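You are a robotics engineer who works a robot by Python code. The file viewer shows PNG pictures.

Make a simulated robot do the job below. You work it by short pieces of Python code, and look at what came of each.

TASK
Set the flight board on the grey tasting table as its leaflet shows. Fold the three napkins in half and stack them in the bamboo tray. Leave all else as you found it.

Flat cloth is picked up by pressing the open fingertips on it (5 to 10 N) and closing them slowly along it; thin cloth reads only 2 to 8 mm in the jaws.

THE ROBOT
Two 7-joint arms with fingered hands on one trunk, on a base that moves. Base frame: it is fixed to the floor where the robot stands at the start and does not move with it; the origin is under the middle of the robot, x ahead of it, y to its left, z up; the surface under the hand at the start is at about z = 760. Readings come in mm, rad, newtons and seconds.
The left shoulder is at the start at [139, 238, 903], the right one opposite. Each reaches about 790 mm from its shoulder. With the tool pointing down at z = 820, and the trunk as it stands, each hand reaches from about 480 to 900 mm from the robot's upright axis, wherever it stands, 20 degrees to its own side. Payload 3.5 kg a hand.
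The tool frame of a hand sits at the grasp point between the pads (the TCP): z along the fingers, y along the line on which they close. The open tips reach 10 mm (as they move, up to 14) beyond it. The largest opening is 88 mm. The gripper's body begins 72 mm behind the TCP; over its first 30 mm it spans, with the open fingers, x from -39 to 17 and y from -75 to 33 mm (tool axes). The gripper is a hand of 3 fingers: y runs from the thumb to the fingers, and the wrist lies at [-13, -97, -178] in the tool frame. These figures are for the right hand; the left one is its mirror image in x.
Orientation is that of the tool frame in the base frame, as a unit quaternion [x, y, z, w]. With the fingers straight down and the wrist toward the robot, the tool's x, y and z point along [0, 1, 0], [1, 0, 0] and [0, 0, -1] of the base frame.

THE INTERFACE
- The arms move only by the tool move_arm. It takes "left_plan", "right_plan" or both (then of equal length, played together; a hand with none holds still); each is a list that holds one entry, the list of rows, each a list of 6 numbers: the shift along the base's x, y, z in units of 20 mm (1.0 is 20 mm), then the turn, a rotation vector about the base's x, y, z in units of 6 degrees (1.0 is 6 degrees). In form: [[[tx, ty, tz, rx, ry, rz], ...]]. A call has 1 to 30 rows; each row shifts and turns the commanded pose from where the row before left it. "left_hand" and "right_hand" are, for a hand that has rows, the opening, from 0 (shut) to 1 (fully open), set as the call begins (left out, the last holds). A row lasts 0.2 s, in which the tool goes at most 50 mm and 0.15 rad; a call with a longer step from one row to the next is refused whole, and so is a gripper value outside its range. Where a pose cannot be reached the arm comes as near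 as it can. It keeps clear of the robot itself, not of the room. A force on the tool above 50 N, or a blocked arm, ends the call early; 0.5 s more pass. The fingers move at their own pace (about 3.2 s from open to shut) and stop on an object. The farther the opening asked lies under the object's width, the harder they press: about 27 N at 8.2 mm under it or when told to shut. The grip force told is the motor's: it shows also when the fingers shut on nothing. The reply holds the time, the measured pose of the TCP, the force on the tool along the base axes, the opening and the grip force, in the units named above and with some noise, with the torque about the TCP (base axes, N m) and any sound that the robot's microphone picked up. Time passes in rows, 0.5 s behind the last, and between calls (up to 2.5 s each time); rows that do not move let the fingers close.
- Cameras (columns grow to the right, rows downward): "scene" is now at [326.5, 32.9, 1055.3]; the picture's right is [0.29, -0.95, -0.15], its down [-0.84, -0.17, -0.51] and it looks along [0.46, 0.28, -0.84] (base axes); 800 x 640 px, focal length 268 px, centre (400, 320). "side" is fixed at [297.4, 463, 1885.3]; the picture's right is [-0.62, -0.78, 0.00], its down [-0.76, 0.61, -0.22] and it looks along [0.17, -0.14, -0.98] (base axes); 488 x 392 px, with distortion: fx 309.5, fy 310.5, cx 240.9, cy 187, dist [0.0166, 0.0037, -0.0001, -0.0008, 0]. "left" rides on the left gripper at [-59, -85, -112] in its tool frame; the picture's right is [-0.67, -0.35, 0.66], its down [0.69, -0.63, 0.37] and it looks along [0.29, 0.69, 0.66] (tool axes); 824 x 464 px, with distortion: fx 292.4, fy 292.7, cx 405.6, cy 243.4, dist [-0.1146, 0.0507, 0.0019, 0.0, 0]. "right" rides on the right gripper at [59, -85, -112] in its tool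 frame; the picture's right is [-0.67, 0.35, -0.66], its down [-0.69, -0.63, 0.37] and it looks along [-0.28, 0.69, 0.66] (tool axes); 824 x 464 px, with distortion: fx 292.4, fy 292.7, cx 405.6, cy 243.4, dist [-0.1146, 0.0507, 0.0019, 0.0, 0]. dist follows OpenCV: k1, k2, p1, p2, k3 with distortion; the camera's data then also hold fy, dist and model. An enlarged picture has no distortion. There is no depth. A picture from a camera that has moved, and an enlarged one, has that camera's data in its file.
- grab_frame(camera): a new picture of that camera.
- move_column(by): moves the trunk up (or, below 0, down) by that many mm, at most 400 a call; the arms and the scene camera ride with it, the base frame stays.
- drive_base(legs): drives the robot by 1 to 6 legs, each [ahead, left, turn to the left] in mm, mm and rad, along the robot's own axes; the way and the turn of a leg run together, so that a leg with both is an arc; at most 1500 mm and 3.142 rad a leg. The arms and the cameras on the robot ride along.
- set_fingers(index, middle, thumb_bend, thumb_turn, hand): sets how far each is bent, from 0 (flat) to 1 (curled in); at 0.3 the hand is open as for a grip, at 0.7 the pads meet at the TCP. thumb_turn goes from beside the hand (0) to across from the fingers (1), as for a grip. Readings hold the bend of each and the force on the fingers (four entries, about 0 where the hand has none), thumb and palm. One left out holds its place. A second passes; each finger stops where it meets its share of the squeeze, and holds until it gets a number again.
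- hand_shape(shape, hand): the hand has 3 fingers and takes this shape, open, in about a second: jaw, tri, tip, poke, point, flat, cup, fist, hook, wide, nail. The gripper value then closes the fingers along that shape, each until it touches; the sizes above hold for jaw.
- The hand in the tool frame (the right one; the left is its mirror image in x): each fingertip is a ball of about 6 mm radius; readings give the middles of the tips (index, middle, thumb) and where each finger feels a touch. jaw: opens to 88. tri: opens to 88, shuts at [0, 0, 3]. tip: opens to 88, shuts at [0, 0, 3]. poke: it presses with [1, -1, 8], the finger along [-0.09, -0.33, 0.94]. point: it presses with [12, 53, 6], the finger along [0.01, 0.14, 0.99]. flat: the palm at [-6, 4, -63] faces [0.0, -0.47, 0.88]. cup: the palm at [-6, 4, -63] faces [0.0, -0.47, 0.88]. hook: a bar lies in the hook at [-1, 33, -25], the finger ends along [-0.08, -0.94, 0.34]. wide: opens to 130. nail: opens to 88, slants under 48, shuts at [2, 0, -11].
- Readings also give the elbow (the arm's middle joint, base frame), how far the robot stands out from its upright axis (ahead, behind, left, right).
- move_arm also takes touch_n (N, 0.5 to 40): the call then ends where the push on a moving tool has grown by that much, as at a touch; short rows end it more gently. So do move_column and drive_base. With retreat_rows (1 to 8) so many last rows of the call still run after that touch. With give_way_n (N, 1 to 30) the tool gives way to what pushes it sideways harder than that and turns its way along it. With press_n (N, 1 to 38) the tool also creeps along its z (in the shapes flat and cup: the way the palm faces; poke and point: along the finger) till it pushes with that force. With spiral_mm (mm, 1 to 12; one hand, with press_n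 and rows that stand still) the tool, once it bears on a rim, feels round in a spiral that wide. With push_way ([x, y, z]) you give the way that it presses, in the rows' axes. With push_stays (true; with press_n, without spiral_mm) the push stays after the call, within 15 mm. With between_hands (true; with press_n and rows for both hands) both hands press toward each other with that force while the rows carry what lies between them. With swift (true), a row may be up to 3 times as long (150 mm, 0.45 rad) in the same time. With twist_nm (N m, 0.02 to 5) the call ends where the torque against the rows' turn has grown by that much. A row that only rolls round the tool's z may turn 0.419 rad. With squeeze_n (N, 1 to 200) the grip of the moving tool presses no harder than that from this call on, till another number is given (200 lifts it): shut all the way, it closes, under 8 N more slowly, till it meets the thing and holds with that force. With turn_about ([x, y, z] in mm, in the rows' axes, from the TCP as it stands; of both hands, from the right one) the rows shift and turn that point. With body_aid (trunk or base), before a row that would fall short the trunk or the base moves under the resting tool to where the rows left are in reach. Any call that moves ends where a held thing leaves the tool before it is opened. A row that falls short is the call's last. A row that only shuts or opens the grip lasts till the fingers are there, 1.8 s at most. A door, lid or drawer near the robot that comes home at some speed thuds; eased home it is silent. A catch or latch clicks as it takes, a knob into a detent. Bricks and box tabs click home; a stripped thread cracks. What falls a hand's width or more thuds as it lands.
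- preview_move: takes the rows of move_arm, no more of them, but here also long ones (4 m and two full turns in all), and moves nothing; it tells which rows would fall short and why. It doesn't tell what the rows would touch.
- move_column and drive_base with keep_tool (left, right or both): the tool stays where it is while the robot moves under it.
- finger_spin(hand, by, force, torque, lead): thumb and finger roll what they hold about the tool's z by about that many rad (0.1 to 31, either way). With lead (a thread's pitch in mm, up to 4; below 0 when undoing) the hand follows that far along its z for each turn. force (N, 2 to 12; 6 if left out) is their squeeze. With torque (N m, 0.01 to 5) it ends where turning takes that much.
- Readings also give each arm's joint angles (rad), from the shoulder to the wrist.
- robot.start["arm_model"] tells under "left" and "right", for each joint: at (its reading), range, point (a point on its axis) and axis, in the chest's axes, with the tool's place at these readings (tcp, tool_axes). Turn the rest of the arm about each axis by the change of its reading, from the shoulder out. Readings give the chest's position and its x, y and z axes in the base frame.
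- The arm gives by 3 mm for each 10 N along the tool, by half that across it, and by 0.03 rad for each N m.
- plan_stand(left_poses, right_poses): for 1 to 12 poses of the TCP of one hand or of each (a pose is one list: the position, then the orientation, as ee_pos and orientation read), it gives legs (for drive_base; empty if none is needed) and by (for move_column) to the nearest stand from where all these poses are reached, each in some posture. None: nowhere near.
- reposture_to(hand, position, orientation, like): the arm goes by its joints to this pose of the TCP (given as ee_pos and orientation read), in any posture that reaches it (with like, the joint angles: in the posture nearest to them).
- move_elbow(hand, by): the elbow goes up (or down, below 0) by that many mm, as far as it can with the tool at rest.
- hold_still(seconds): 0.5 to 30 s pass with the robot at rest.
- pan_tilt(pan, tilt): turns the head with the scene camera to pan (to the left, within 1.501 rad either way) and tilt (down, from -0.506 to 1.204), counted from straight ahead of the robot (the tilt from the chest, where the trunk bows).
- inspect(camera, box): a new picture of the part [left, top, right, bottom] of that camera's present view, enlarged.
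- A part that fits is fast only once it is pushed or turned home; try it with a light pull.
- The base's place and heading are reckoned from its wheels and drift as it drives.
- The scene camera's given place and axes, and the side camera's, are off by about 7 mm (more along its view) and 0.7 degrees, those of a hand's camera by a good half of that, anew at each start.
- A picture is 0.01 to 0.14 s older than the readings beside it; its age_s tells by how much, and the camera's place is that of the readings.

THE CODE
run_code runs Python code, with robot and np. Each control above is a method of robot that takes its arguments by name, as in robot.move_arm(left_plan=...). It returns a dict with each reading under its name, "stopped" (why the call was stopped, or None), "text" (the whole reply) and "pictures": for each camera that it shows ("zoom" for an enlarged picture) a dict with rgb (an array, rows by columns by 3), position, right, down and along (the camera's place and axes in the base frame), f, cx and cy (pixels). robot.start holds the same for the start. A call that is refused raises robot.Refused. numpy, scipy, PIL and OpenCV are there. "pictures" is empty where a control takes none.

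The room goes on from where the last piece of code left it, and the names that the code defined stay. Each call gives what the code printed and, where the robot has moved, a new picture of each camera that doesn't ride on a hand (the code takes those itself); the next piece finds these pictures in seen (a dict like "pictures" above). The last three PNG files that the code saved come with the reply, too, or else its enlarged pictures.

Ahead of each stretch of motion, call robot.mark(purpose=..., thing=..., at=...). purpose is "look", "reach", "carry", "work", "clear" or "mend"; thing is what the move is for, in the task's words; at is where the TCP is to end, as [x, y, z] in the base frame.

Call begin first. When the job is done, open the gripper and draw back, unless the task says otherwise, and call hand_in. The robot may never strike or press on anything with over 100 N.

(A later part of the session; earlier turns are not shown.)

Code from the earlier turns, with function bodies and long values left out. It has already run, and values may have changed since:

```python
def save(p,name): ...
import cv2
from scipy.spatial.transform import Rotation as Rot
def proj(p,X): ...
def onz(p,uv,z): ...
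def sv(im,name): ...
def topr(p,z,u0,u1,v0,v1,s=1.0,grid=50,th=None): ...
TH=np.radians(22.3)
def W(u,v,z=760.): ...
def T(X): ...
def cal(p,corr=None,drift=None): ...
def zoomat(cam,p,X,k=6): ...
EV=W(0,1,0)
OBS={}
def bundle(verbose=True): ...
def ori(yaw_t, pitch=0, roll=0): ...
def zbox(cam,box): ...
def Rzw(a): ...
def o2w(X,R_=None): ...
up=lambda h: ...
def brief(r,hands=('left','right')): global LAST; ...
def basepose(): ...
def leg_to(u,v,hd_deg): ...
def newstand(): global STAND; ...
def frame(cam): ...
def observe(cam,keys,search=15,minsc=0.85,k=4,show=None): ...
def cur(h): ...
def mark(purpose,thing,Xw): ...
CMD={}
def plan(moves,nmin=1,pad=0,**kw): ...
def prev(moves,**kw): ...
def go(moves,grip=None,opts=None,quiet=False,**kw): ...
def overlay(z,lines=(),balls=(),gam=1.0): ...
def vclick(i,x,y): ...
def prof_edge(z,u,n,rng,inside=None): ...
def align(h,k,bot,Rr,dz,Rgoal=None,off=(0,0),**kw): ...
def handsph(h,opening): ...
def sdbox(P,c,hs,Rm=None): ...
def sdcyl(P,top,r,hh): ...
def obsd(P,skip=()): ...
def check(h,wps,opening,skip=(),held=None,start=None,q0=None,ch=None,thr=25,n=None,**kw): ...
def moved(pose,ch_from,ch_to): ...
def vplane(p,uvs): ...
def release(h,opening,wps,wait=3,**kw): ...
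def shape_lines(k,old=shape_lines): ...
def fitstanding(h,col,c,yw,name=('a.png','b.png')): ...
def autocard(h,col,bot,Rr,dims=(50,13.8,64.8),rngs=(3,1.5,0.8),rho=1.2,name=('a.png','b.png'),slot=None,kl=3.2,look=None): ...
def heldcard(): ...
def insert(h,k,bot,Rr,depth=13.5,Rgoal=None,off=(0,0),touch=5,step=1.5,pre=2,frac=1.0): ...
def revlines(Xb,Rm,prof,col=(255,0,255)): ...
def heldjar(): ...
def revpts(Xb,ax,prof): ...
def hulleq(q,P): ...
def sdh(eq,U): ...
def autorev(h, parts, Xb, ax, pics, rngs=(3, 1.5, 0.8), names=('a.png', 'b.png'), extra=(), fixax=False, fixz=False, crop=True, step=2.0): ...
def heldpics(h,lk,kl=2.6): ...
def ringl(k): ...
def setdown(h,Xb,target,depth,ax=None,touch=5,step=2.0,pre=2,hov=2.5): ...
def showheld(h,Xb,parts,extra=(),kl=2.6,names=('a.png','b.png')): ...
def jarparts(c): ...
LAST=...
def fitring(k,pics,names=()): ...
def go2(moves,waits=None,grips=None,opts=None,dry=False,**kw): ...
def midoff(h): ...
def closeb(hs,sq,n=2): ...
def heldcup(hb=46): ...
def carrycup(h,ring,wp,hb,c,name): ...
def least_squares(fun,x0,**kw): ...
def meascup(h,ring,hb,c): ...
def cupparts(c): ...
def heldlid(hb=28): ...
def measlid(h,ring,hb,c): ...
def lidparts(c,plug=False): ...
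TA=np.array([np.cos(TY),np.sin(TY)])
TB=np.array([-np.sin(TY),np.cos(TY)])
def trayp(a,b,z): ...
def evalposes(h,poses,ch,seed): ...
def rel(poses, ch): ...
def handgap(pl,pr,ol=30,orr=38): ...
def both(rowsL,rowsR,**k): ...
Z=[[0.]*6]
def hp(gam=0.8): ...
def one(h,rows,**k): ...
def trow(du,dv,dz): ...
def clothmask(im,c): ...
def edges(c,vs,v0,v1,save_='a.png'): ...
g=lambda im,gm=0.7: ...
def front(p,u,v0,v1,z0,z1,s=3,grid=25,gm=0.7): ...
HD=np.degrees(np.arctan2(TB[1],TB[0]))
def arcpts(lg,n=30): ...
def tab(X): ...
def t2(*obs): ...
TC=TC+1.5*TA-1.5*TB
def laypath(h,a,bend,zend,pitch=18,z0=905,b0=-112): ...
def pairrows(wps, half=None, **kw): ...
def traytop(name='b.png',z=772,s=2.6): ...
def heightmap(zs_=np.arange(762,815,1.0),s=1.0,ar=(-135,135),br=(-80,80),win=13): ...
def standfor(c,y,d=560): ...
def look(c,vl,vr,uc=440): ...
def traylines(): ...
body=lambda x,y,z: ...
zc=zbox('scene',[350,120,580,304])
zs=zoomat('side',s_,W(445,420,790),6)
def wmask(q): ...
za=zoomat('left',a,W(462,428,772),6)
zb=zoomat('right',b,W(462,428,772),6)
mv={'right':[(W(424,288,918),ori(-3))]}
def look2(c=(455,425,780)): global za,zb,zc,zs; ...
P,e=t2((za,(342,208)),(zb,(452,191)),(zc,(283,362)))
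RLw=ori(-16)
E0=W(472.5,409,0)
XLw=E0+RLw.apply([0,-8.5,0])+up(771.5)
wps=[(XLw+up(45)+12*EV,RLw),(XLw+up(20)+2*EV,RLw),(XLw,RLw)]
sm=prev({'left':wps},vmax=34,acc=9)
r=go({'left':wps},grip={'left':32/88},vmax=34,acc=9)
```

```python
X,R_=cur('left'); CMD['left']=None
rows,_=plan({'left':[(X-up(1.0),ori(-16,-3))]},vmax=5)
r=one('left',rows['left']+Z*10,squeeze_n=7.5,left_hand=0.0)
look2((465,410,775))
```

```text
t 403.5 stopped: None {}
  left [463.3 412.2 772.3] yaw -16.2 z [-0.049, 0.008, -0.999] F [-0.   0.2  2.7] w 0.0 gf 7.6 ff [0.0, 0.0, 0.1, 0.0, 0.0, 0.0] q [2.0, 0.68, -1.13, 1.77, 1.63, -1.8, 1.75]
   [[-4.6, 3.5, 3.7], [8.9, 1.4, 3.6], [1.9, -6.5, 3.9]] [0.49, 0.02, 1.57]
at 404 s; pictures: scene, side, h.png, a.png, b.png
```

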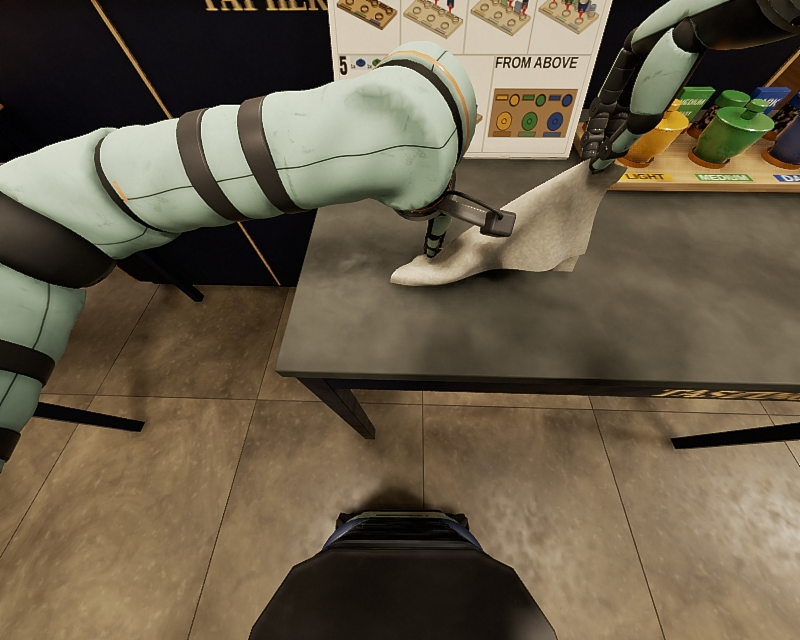

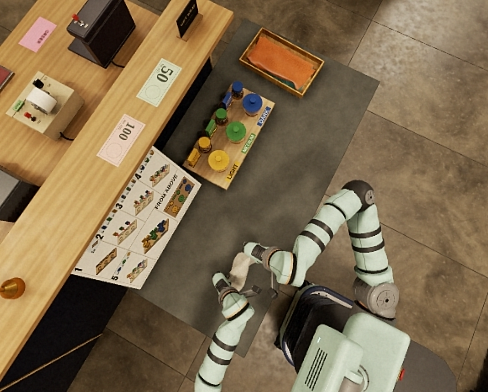

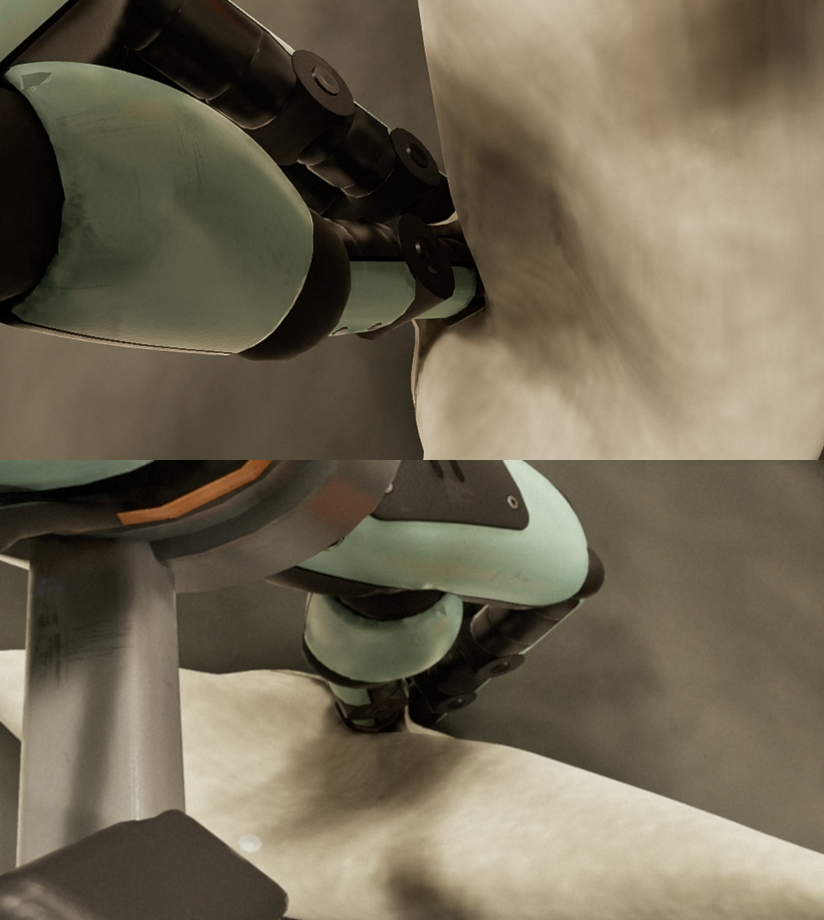

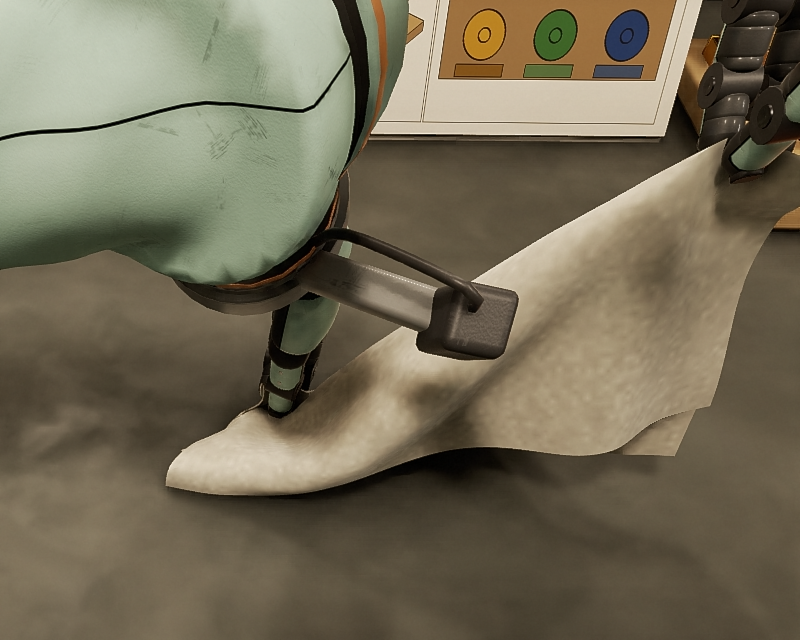

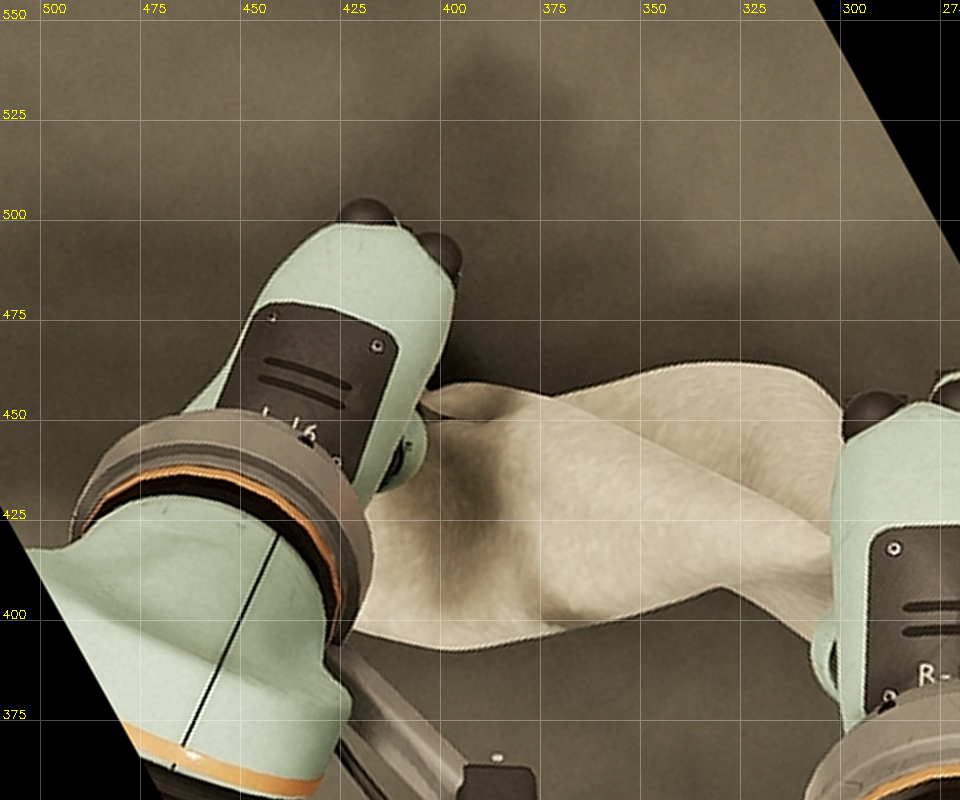

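```python
b=frame('right'); X,R_=cur('left'); z0=zoomat('right',b,X,8); sv(g(z0['rgb'],0.6),'c.png')
Xr=cur('right')[0]; print(np.linalg.norm(X-Xr))
rows,sm=plan({'left':[(W(458,432,822),ori(-13,0))]},vmax=12,acc=4); print([round(np.linalg.norm(x-Xr)) for x in sm['left'][0]])
r=one('left',rows['left']+Z,squeeze_n=10,left_hand=0.0)
look2((450,425,810)); b=frame('right'); z1=zoomat('right',b,cur('left')[0],6); a=frame('left'); z2=zoomat('left',a,cur('left')[0],3)
sv(g(np.vstack([z0['rgb'],z2['rgb']]+([z1['rgb']] if z1 else [])),0.65),'h.png')
```

```text
195.28026013911392
[195, 194, 192, 188, 184, 181, 178, 177, 176]
t 405.5 stopped: None {}
  left [458.7 432.2 820.4] yaw -12.8 z [-0.006, 0.006, -1.0] F [ 0.4  0.4 -1.9] w 0.0 gf 10.3 ff [0.1, 0.0, 0.1, 0.0, 0.0, 0.0] q [2.09, 0.76, -1.13, 1.83, 1.73, -1.88, 1.85]
   [[-1.6, 1.0, 3.0], [9.5, 0.6, 4.8], [2.2, -6.3, 3.6]] None
at 405 s; pictures: scene, side, a.png, b.png, h.png
```

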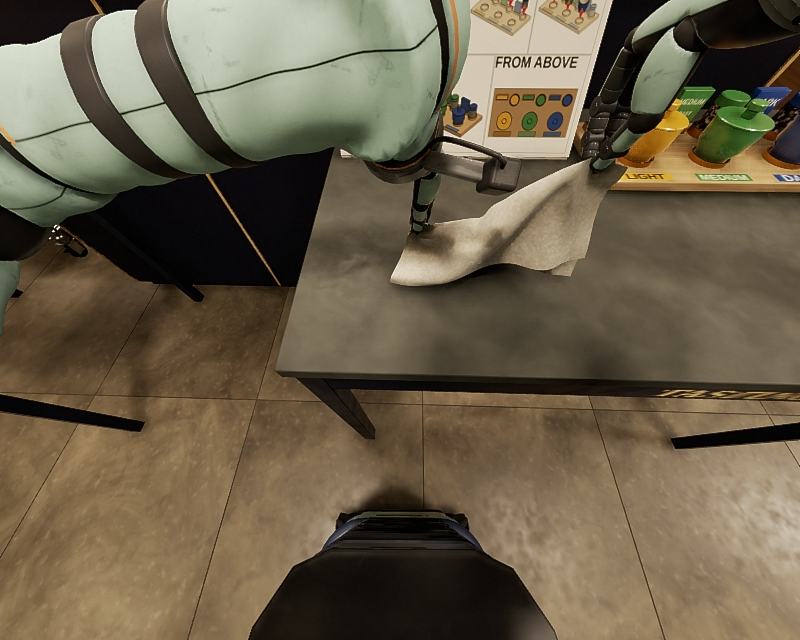

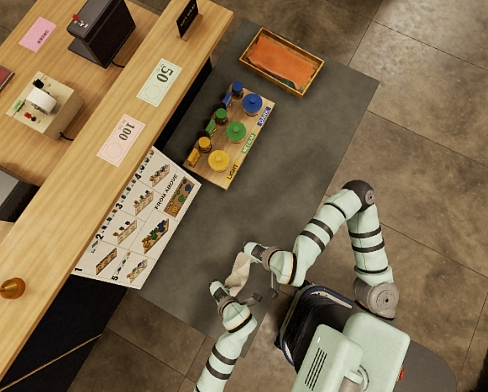

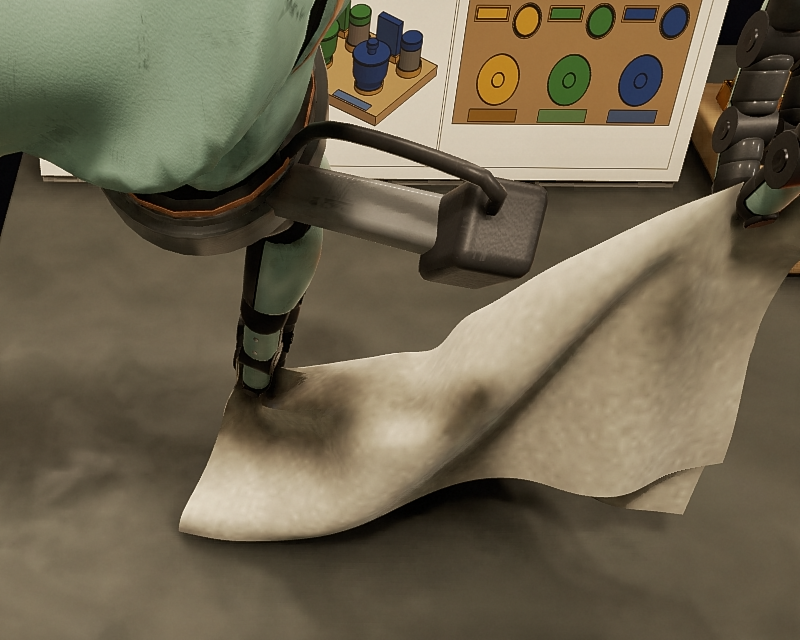

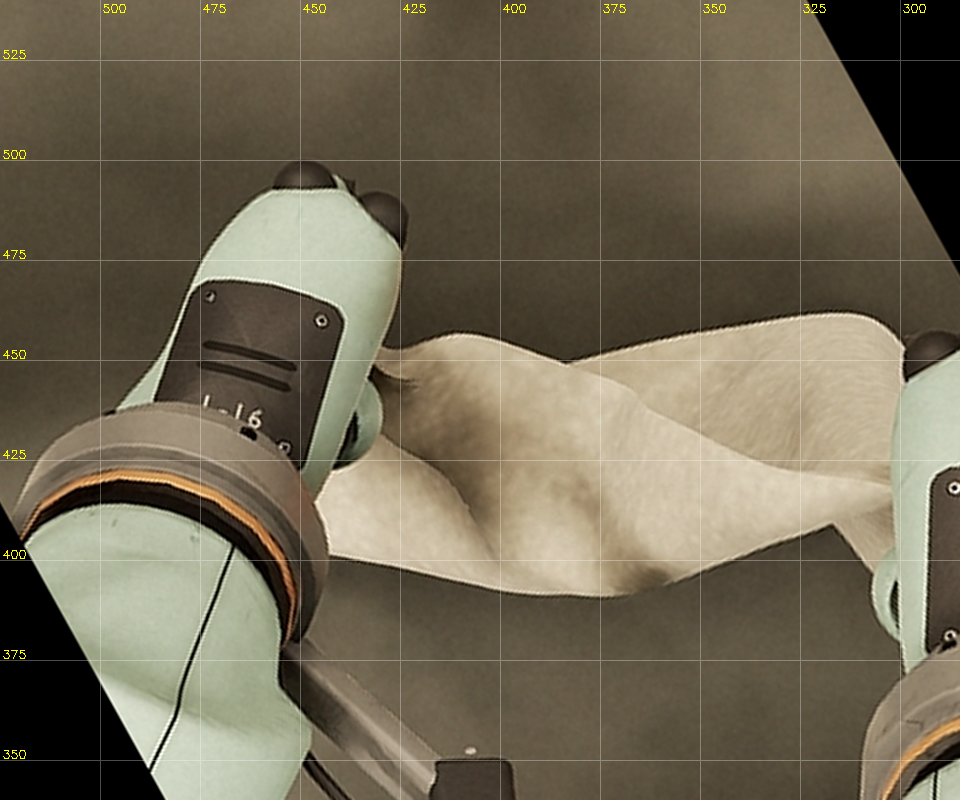

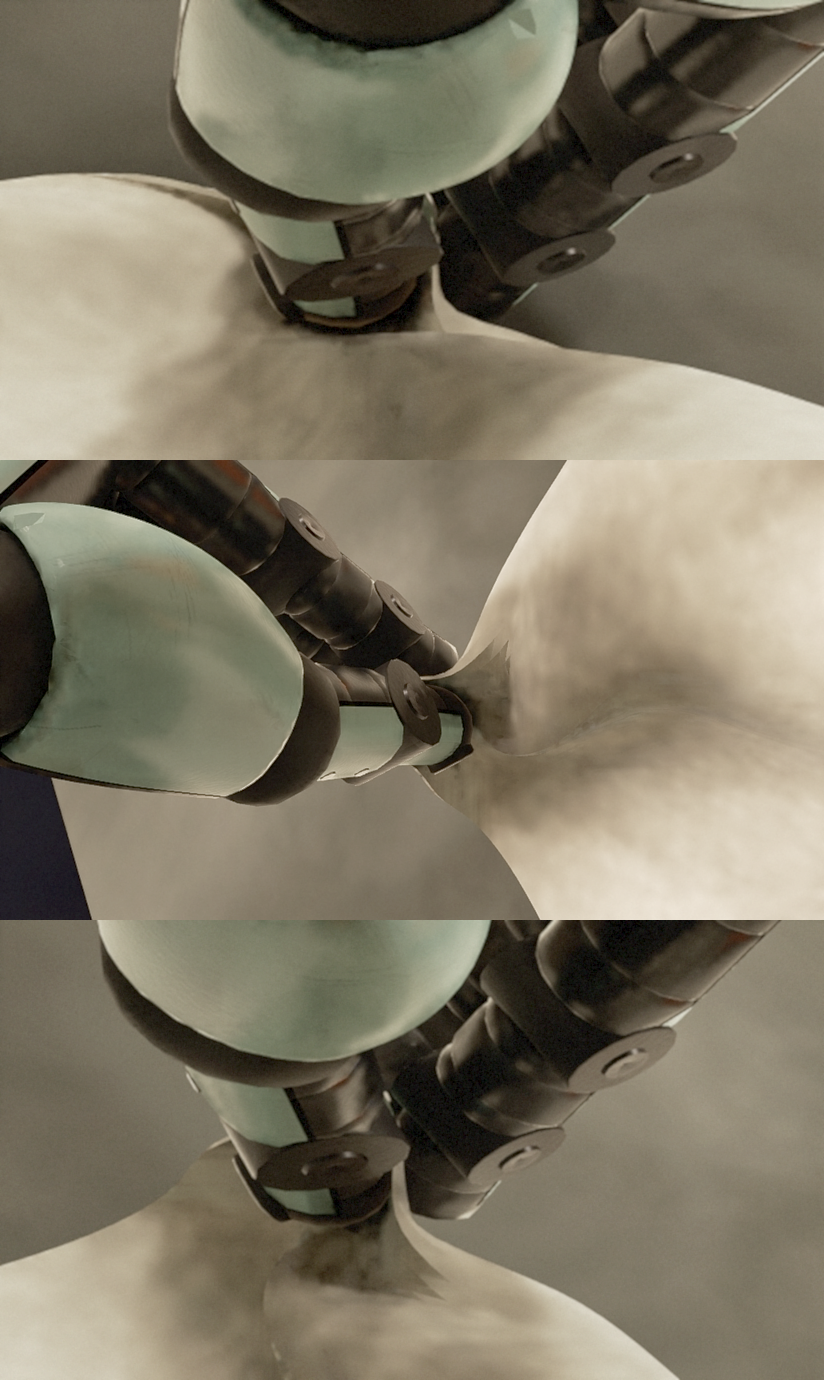

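```python
CMD.clear(); Bp,bh=basepose(); bh=np.degrees(bh-TH); body=lambda x,y,z:Bp+Rzw(TH+np.radians(bh)).apply([x,y,z])
mv={'left':[(body(572,80,934),ori(bh-3))],'right':[(body(572,-115,934),ori(bh+3))]}
rows,sm=plan(mv,vmax=16,acc=4); print([round(np.linalg.norm(x-y)) for x,y in zip(sm['left'][0],sm['right'][0])])
print([handgap((sm['left'][0][i],sm['left'][1][i]),(sm['right'][0][i],sm['right'][1][i]),2,2) for i in range(len(sm['left'][0]))])
mark('mend','white napkin',mv['left'][0][0])
r=both(rows['left']+Z,rows['right']+Z,squeeze_n=9)
a,b=hp(1.0); z=zbox('scene',[245,90,605,378]); sv(front(z,434,280,580,750,960,gm=1.0),'a.png'); zc=z
s_=frame('side'); zs=zoomat('side',s_,W(433,434,870),4); sv(cv2.resize(zs['rgb'].astype(np.uint8),None,fx=2,fy=2),'b.png')
```

```text
[178, 177, 177, 176, 176, 177, 177, 177, 178, 180, 184, 189, 192, 194, 195]
[47.2, 47.4, 48.1, 49.5, 46.0, 40.7, 36.2, 32.5, 29.9, 29.1, 30.4, 33.0, 35.5, 37.4, 38.1]
t 408.6 stopped: None {}
  left [431.6 532.  934.1] yaw -1.5 z [-0.001, -0.003, -1.0] F [-0.1  0.3 -1.6] w 0.0 gf 9.1 ff [0.1, 0.0, 0.0, 0.0, 0.0, 0.1] q [2.35, 1.09, -1.12, 1.92, 2.13, -2.06, 1.98]
  right [437.  337.3 934.5] yaw 4.9 z [0.001, -0.002, -1.0] F [ 1.7 -1.4 -0.4] w 1.8 gf 9.3 ff [0.0, 0.0, 0.0, 0.0, 0.0, 0.0] q [2.4, 1.23, -1.21, 1.98, 2.13, -1.95, 1.87]
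   [[-7.7, 0.3, 3.4], [8.4, 2.0, 3.6], [2.2, -6.3, 3.6]] [[5.0, 7.8, 2.8], [-8.2, 4.1, 2.9], [-0.4, -1.3, 0.3]]
at 409 s; pictures: scene, side, h.png, a.png, b.png
```

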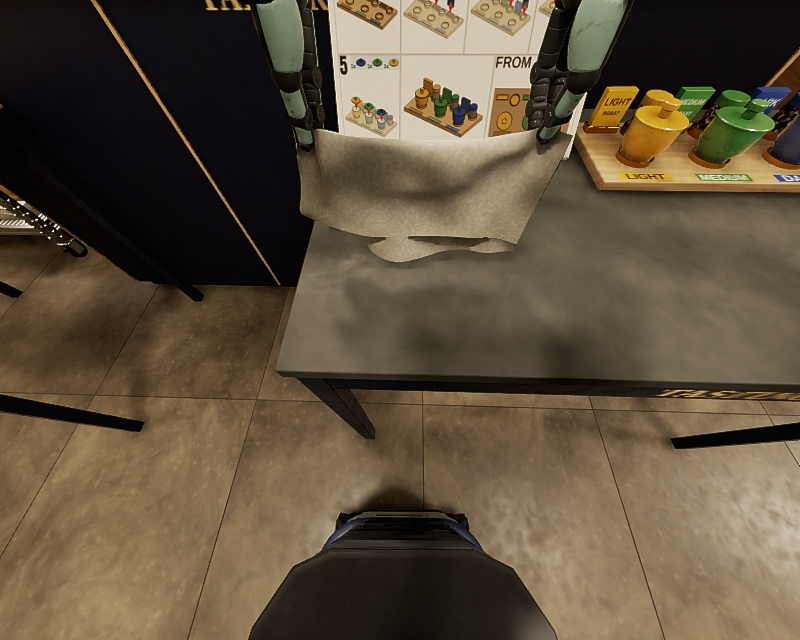

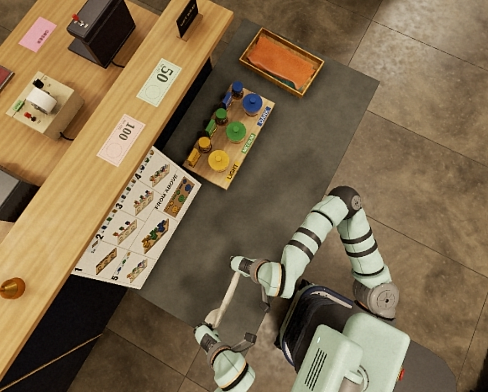

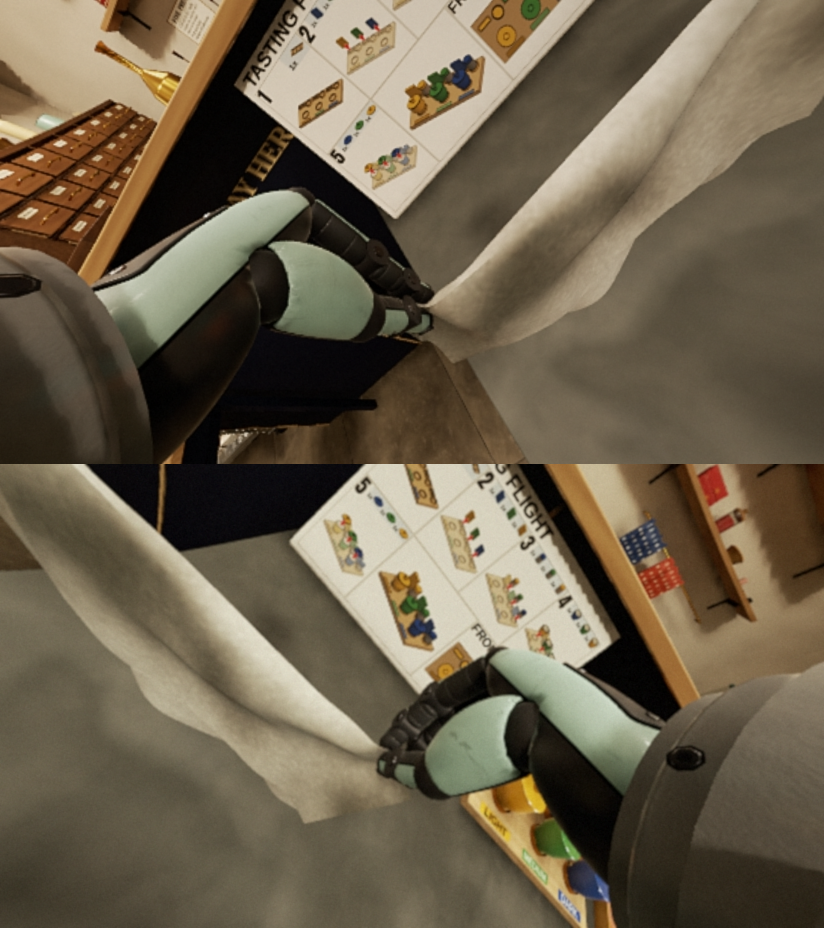

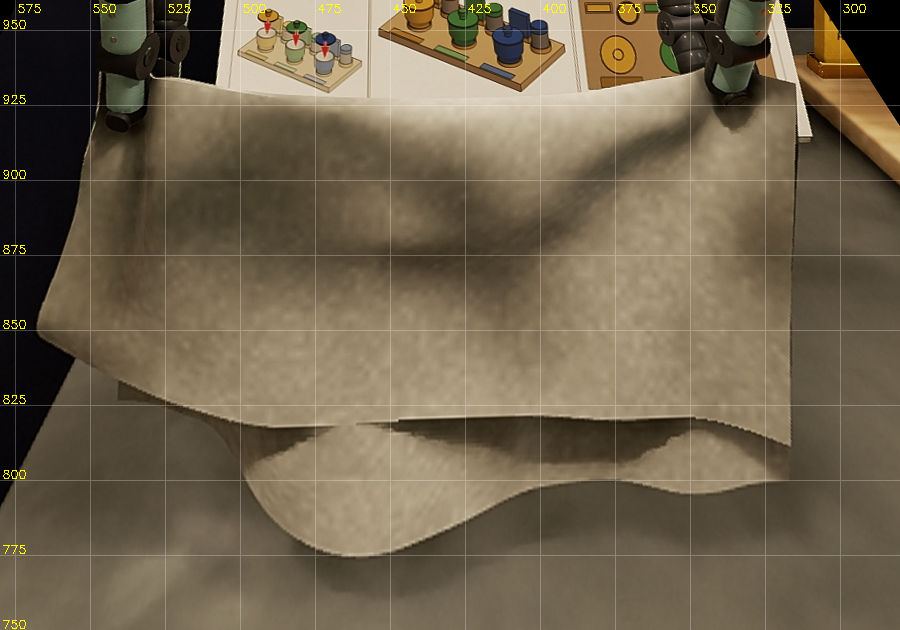

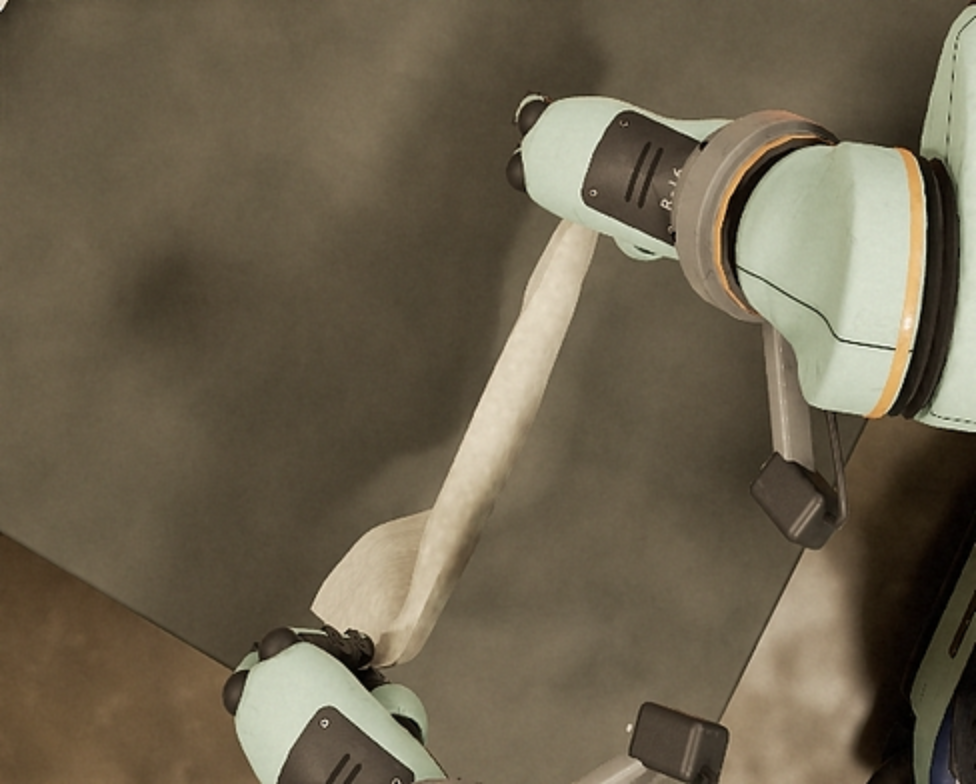

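```python
flat=['light','medium','dark']
za=zoomat('left',a,cur('left')[0],4); 
mark('carry','white napkin',trayp(-95,45,795))
lg=leg_to(-138,-470,0); print(lg)
r=robot.drive_base(legs=[lg]); newstand(); CMD.clear(); brief(r); print(r['left_fingertips'],r['right_fingertips'])
n0=len(OBS); observe('scene',['light','medium','dark'],search=35,minsc=0.85,k=5)
if len(OBS)-n0>=2: bundle(False)
print(T(basepose()[0]),np.degrees(basepose()[1]-TH))
a=frame('left'); z2=zoomat('left',a,cur('left')[0],4); sv(g(np.vstack([za['rgb'],z2['rgb']]),0.7),'h.png')
```

```text
[-14.032008012810198, -904.1215118004328, -0.03103500050938407]
t 413.5 stopped: None {}
  left [ 446.2 -354.7  934. ] yaw -2.6 z [-0.001, -0.003, -1.0] F [ 0.1 -0.9  0.6] w 0.0 gf 9.2 ff [0.0, 0.0, 0.0, 0.1, 0.0, 0.1] q [2.35, 1.09, -1.12, 1.92, 2.13, -2.06, 1.98]
  right [ 447.6 -549.5  934.6] yaw 3.8 z [0.001, -0.002, -1.0] F [ 0.2 -0.4  0.4] w 1.8 gf 9.2 ff [0.1, 0.1, 0.0, 0.0, 0.1, 0.0] q [2.4, 1.23, -1.21, 1.98, 2.13, -1.95, 1.87]
[[-7.7, 0.3, 3.4], [8.4, 2.0, 3.6], [2.2, -6.3, 3.6]] [[5.0, 7.8, 2.8], [-8.2, 4.1, 2.9], [-0.4, -1.3, 0.3]]
scene light 0.97 [4.0, 3.0]; medium 0.96 [3.5, 3.1]; dark 0.99 [3.0, 3.3]
[-131.6 -445.2    0. ] 1.2411925387370195
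at 414 s; pictures: scene, side, h.png
```

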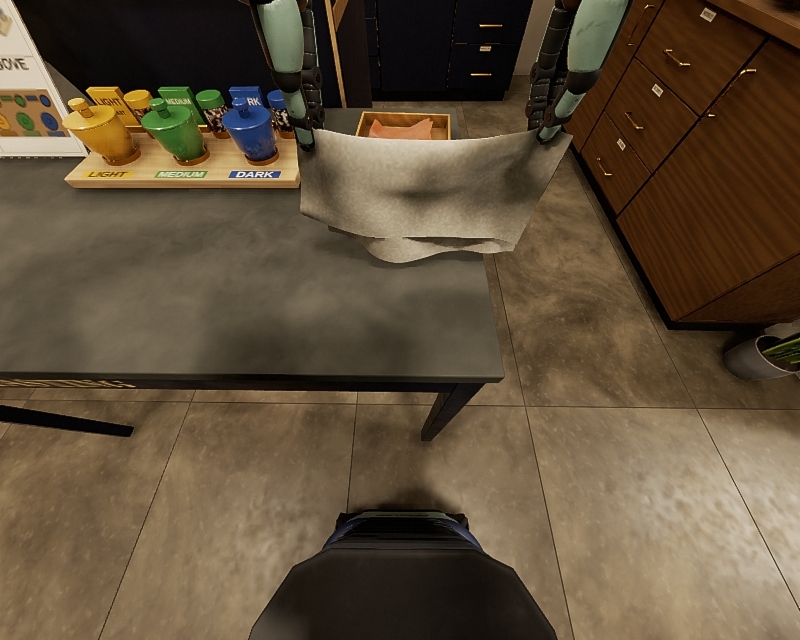

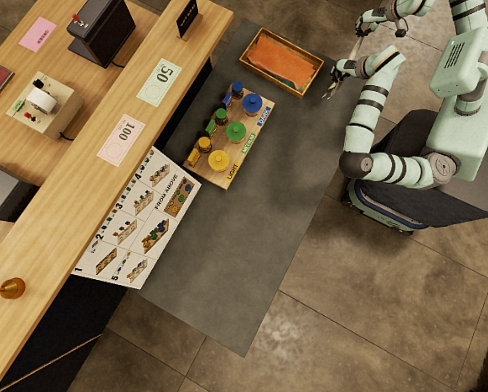

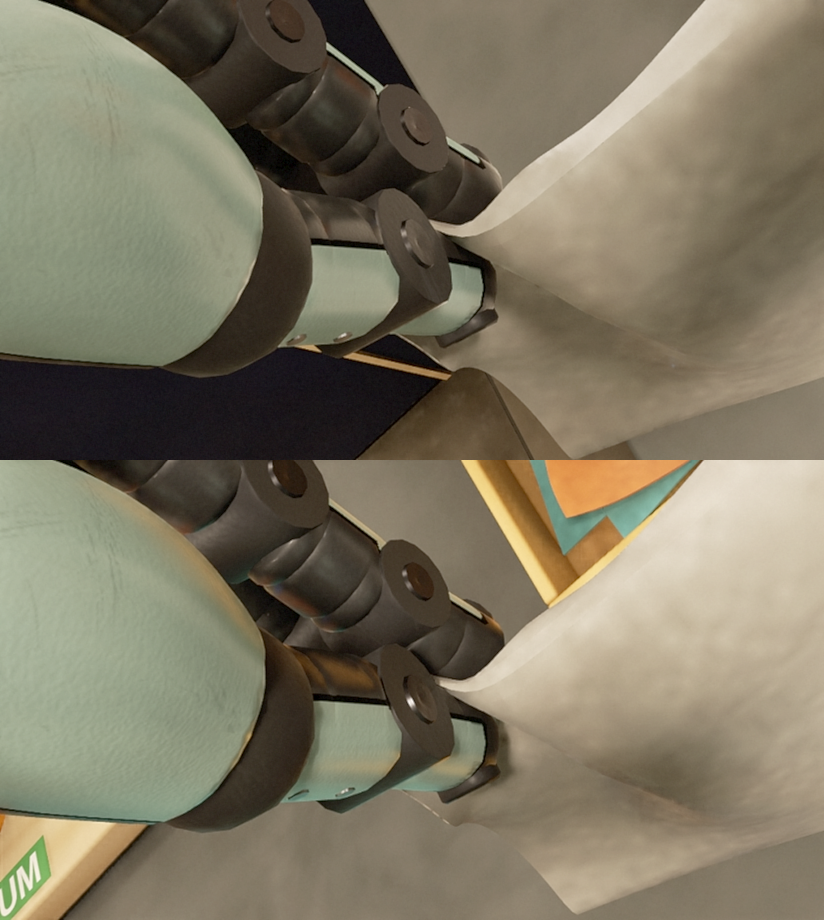

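```python
SB=TC-700*TB-14.5*TA; lg=leg_to(SB[0],SB[1],HD+0.5); pts=arcpts(lg)
print(lg,min(np.linalg.norm(p_-[287,-545]) for p_,h in pts),min(p_[1] for p_,h in pts))
r=robot.drive_base(legs=[lg]); newstand(); CMD.clear(); brief(r); print(r['left_fingertips'],r['right_fingertips'])
p=observe('scene',['light','medium','dark'],search=40,minsc=0.8,k=6)
a=observe('left',['light','medium','dark'],search=40,minsc=0.8,k=4)
b=observe('right',['dark'],search=40,minsc=0.8,k=4)
bundle(False); brief(LAST); print(T(basepose()[0]),np.degrees(basepose()[1]-TH), tab(cur('left')[0]),tab(cur('right')[0]))
za=zoomat('left',a,trayp(0,30,780),2); zb=zoomat('right',b,trayp(0,30,780),2)
sv(np.vstack([overlay(za,traylines()),overlay(zb,traylines())]),'h.png')
zs=zbox('side',[235,0,350,92]); sv(cv2.resize(overlay(zs,traylines(),gam=0.9),None,fx=2,fy=2,interpolation=cv2.INTER_CUBIC),'b.png')
zc=zbox('scene',[275,90,585,338]); sv(g(zc['rgb'],0.9),'a.png')
```

```text
[72.92336176799613, -1104.2595879886967, 1.489792235774941] 381.8351737799621 -1122.991322824529
t 420.3 stopped: None {}
  left [ 579.4 -560.5  933.9] yaw 82.8 z [0.004, -0.001, -1.0] F [ 0.5 -0.  -0.8] w 0.0 gf 9.0 ff [0.0, 0.0, 0.0, 0.0, 0.0, 0.0] q [2.35, 1.09, -1.12, 1.92, 2.13, -2.06, 1.98]
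  right [ 773.7 -574.3  934.4] yaw 89.2 z [0.002, 0.002, -1.0] F [0.8 0.7 0.6] w 1.7 gf 8.9 ff [0.0, 0.1, 0.0, 0.0, 0.0, 0.0] q [2.4, 1.23, -1.21, 1.98, 2.13, -1.95, 1.87]
[[-7.7, 0.3, 3.4], [8.4, 2.0, 3.6], [2.2, -6.3, 3.6]] [[5.0, 7.8, 2.8], [-8.2, 4.1, 2.9], [-0.4, -1.3, 0.3]]
scene light 0.90 [-9.3, 1.6]; medium 0.85 [-8.4, 1.5]; dark 0.91 [-7.6, 1.5]
left light 0.81 [-9.9, 1.7]; medium 0.82 [-9.2, 2.4]; dark 0.91 [-8.4, 1.9]
right dark 0.82 [-6.9, 1.5]
t 420.3 stopped: None {}
  left [ 584.  -561.9  933.9] yaw 82.4 z [0.004, -0.001, -1.0] F [ 0.5 -0.  -0.8] w 0.0 gf 9.0 ff [0.0, 0.0, 0.0, 0.0, 0.0, 0.0] q [2.35, 1.09, -1.12, 1.92, 2.13, -2.06, 1.98]
  right [ 778.2 -577.3  934.4] yaw 88.8 z [0.002, 0.002, -1.0] F [0.8 0.7 0.6] w 1.7 gf 8.9 ff [0.0, 0.1, 0.0, 0.0, 0.0, 0.0] q [2.4, 1.23, -1.21, 1.98, 2.13, -1.95, 1.87]
[  621.9 -1144.2     0. ] 85.76586563776439 [ -81.9 -142.2  933.9] [ 112.9 -144.3  934.4]
at 421 s; pictures: scene, side, h.png, b.png, a.png
```

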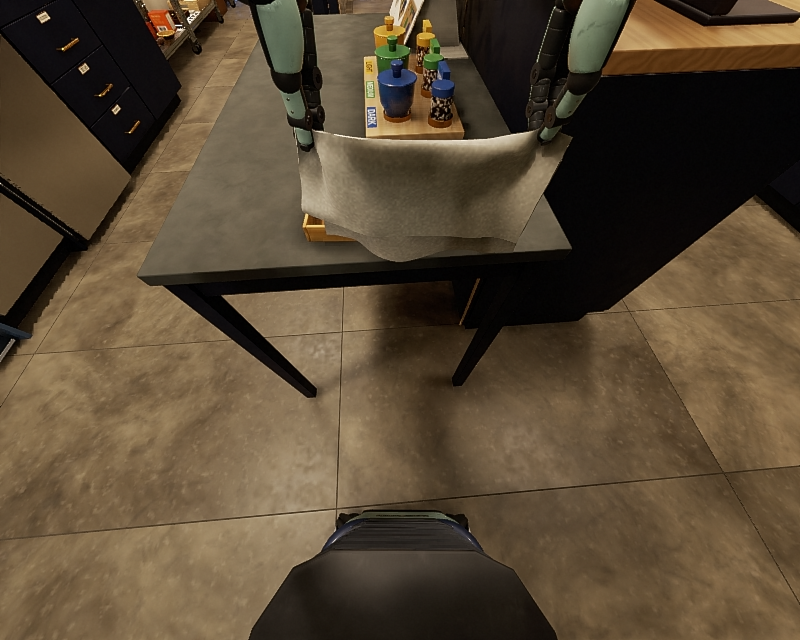

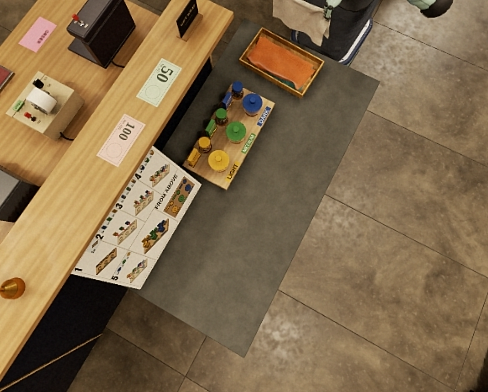

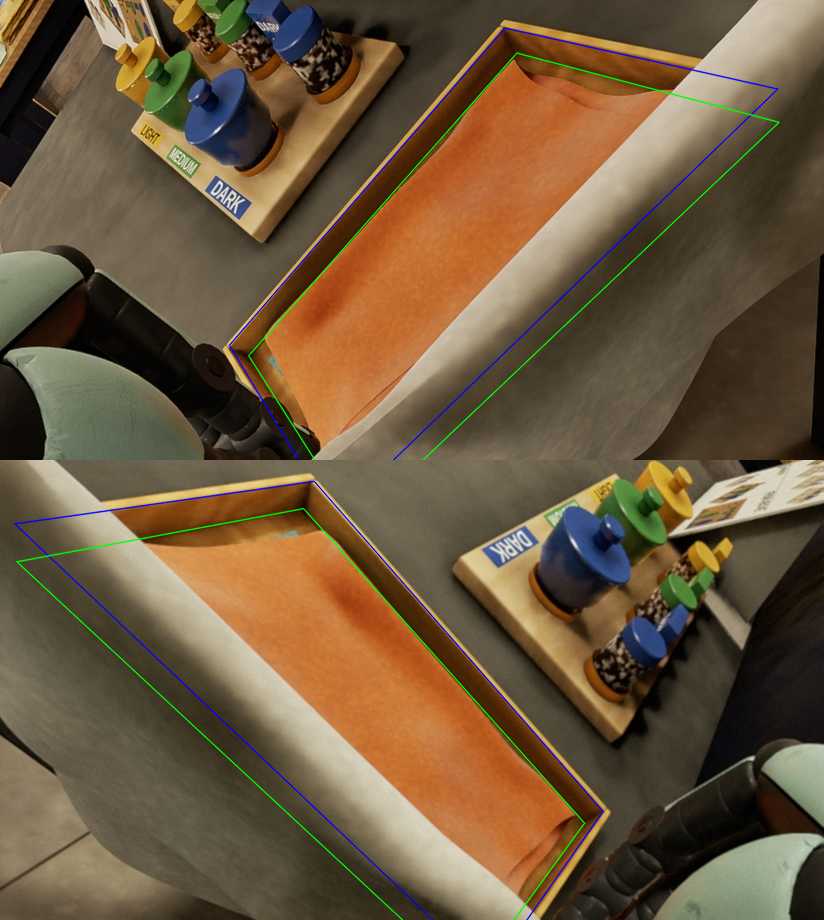

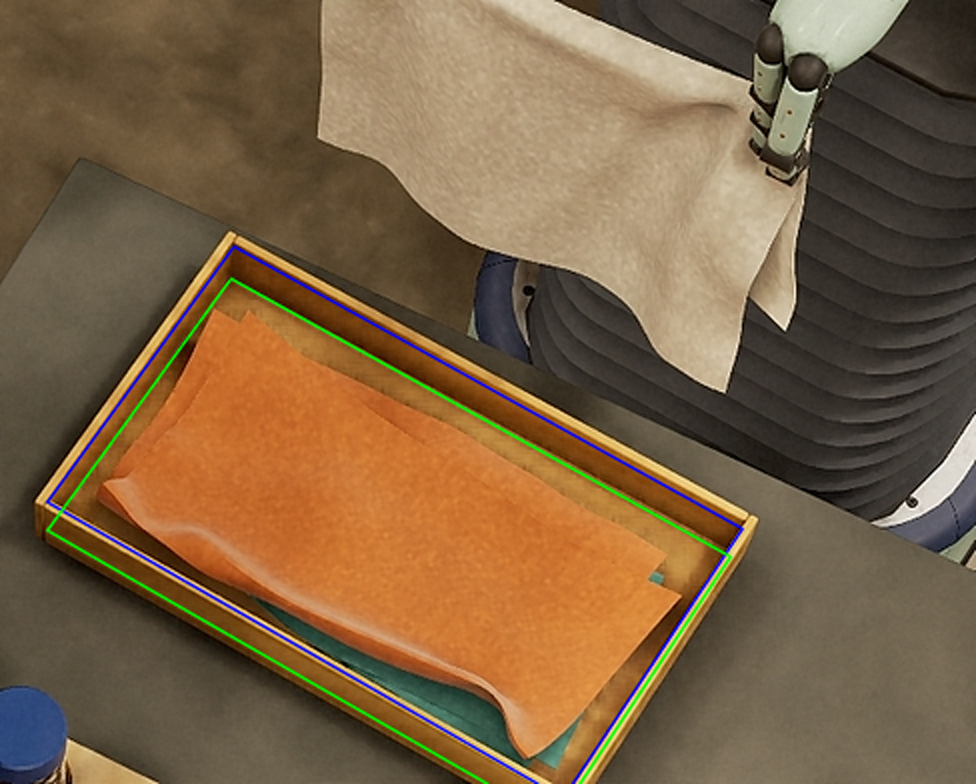

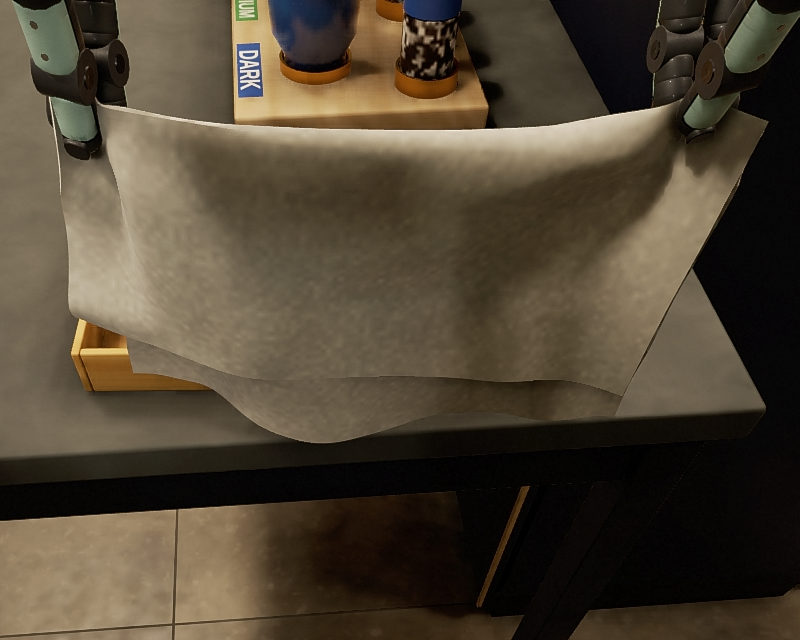

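```python
import inspect as _i
for h in ['left','right']:
    print(h, tab(cur(h)[0]))
hp()
traytop(z=775)
```

```text
left [ -81.9 -142.2  933.9]
right [ 112.9 -144.3  934.4]
at 421 s; pictures: h.png, b.png
```

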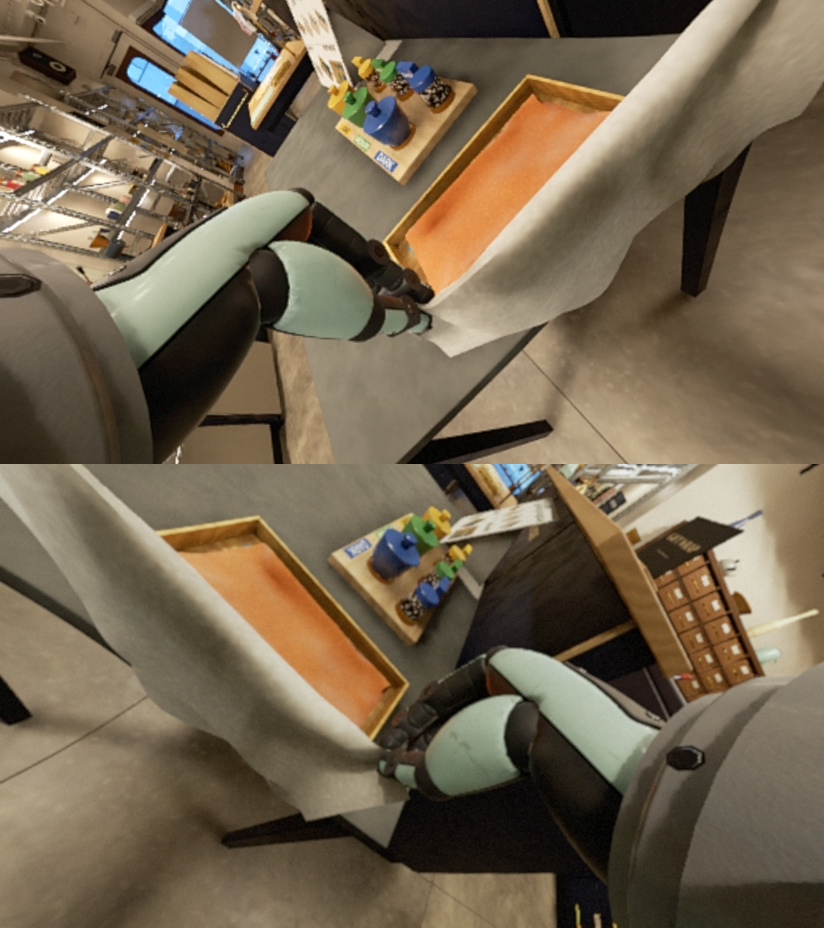

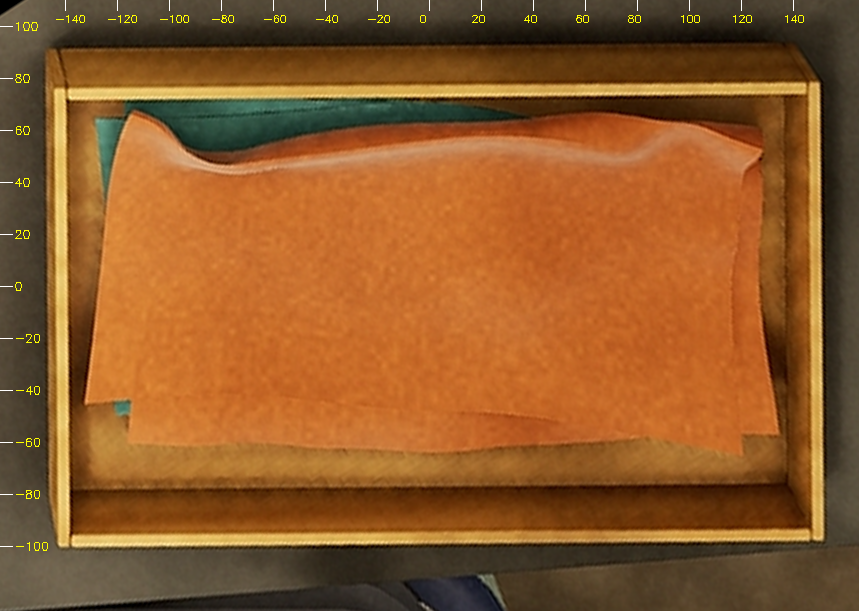

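```python
z=zbox('scene',[250,100,570,380]); sv(g(z['rgb'],0.8),'a.png')
z2=zbox('side',[200,18,340,150]); sv(g(z2['rgb'],0.8),'b.png')
print(z['position'], tab(o2w(np.array(z['position']),Rot.identity())[0]))
```

```text
[ 895.8 -553.8 1052.4] [  -5.  -385.6 1052.4]
at 421 s; pictures: a.png, b.png
```

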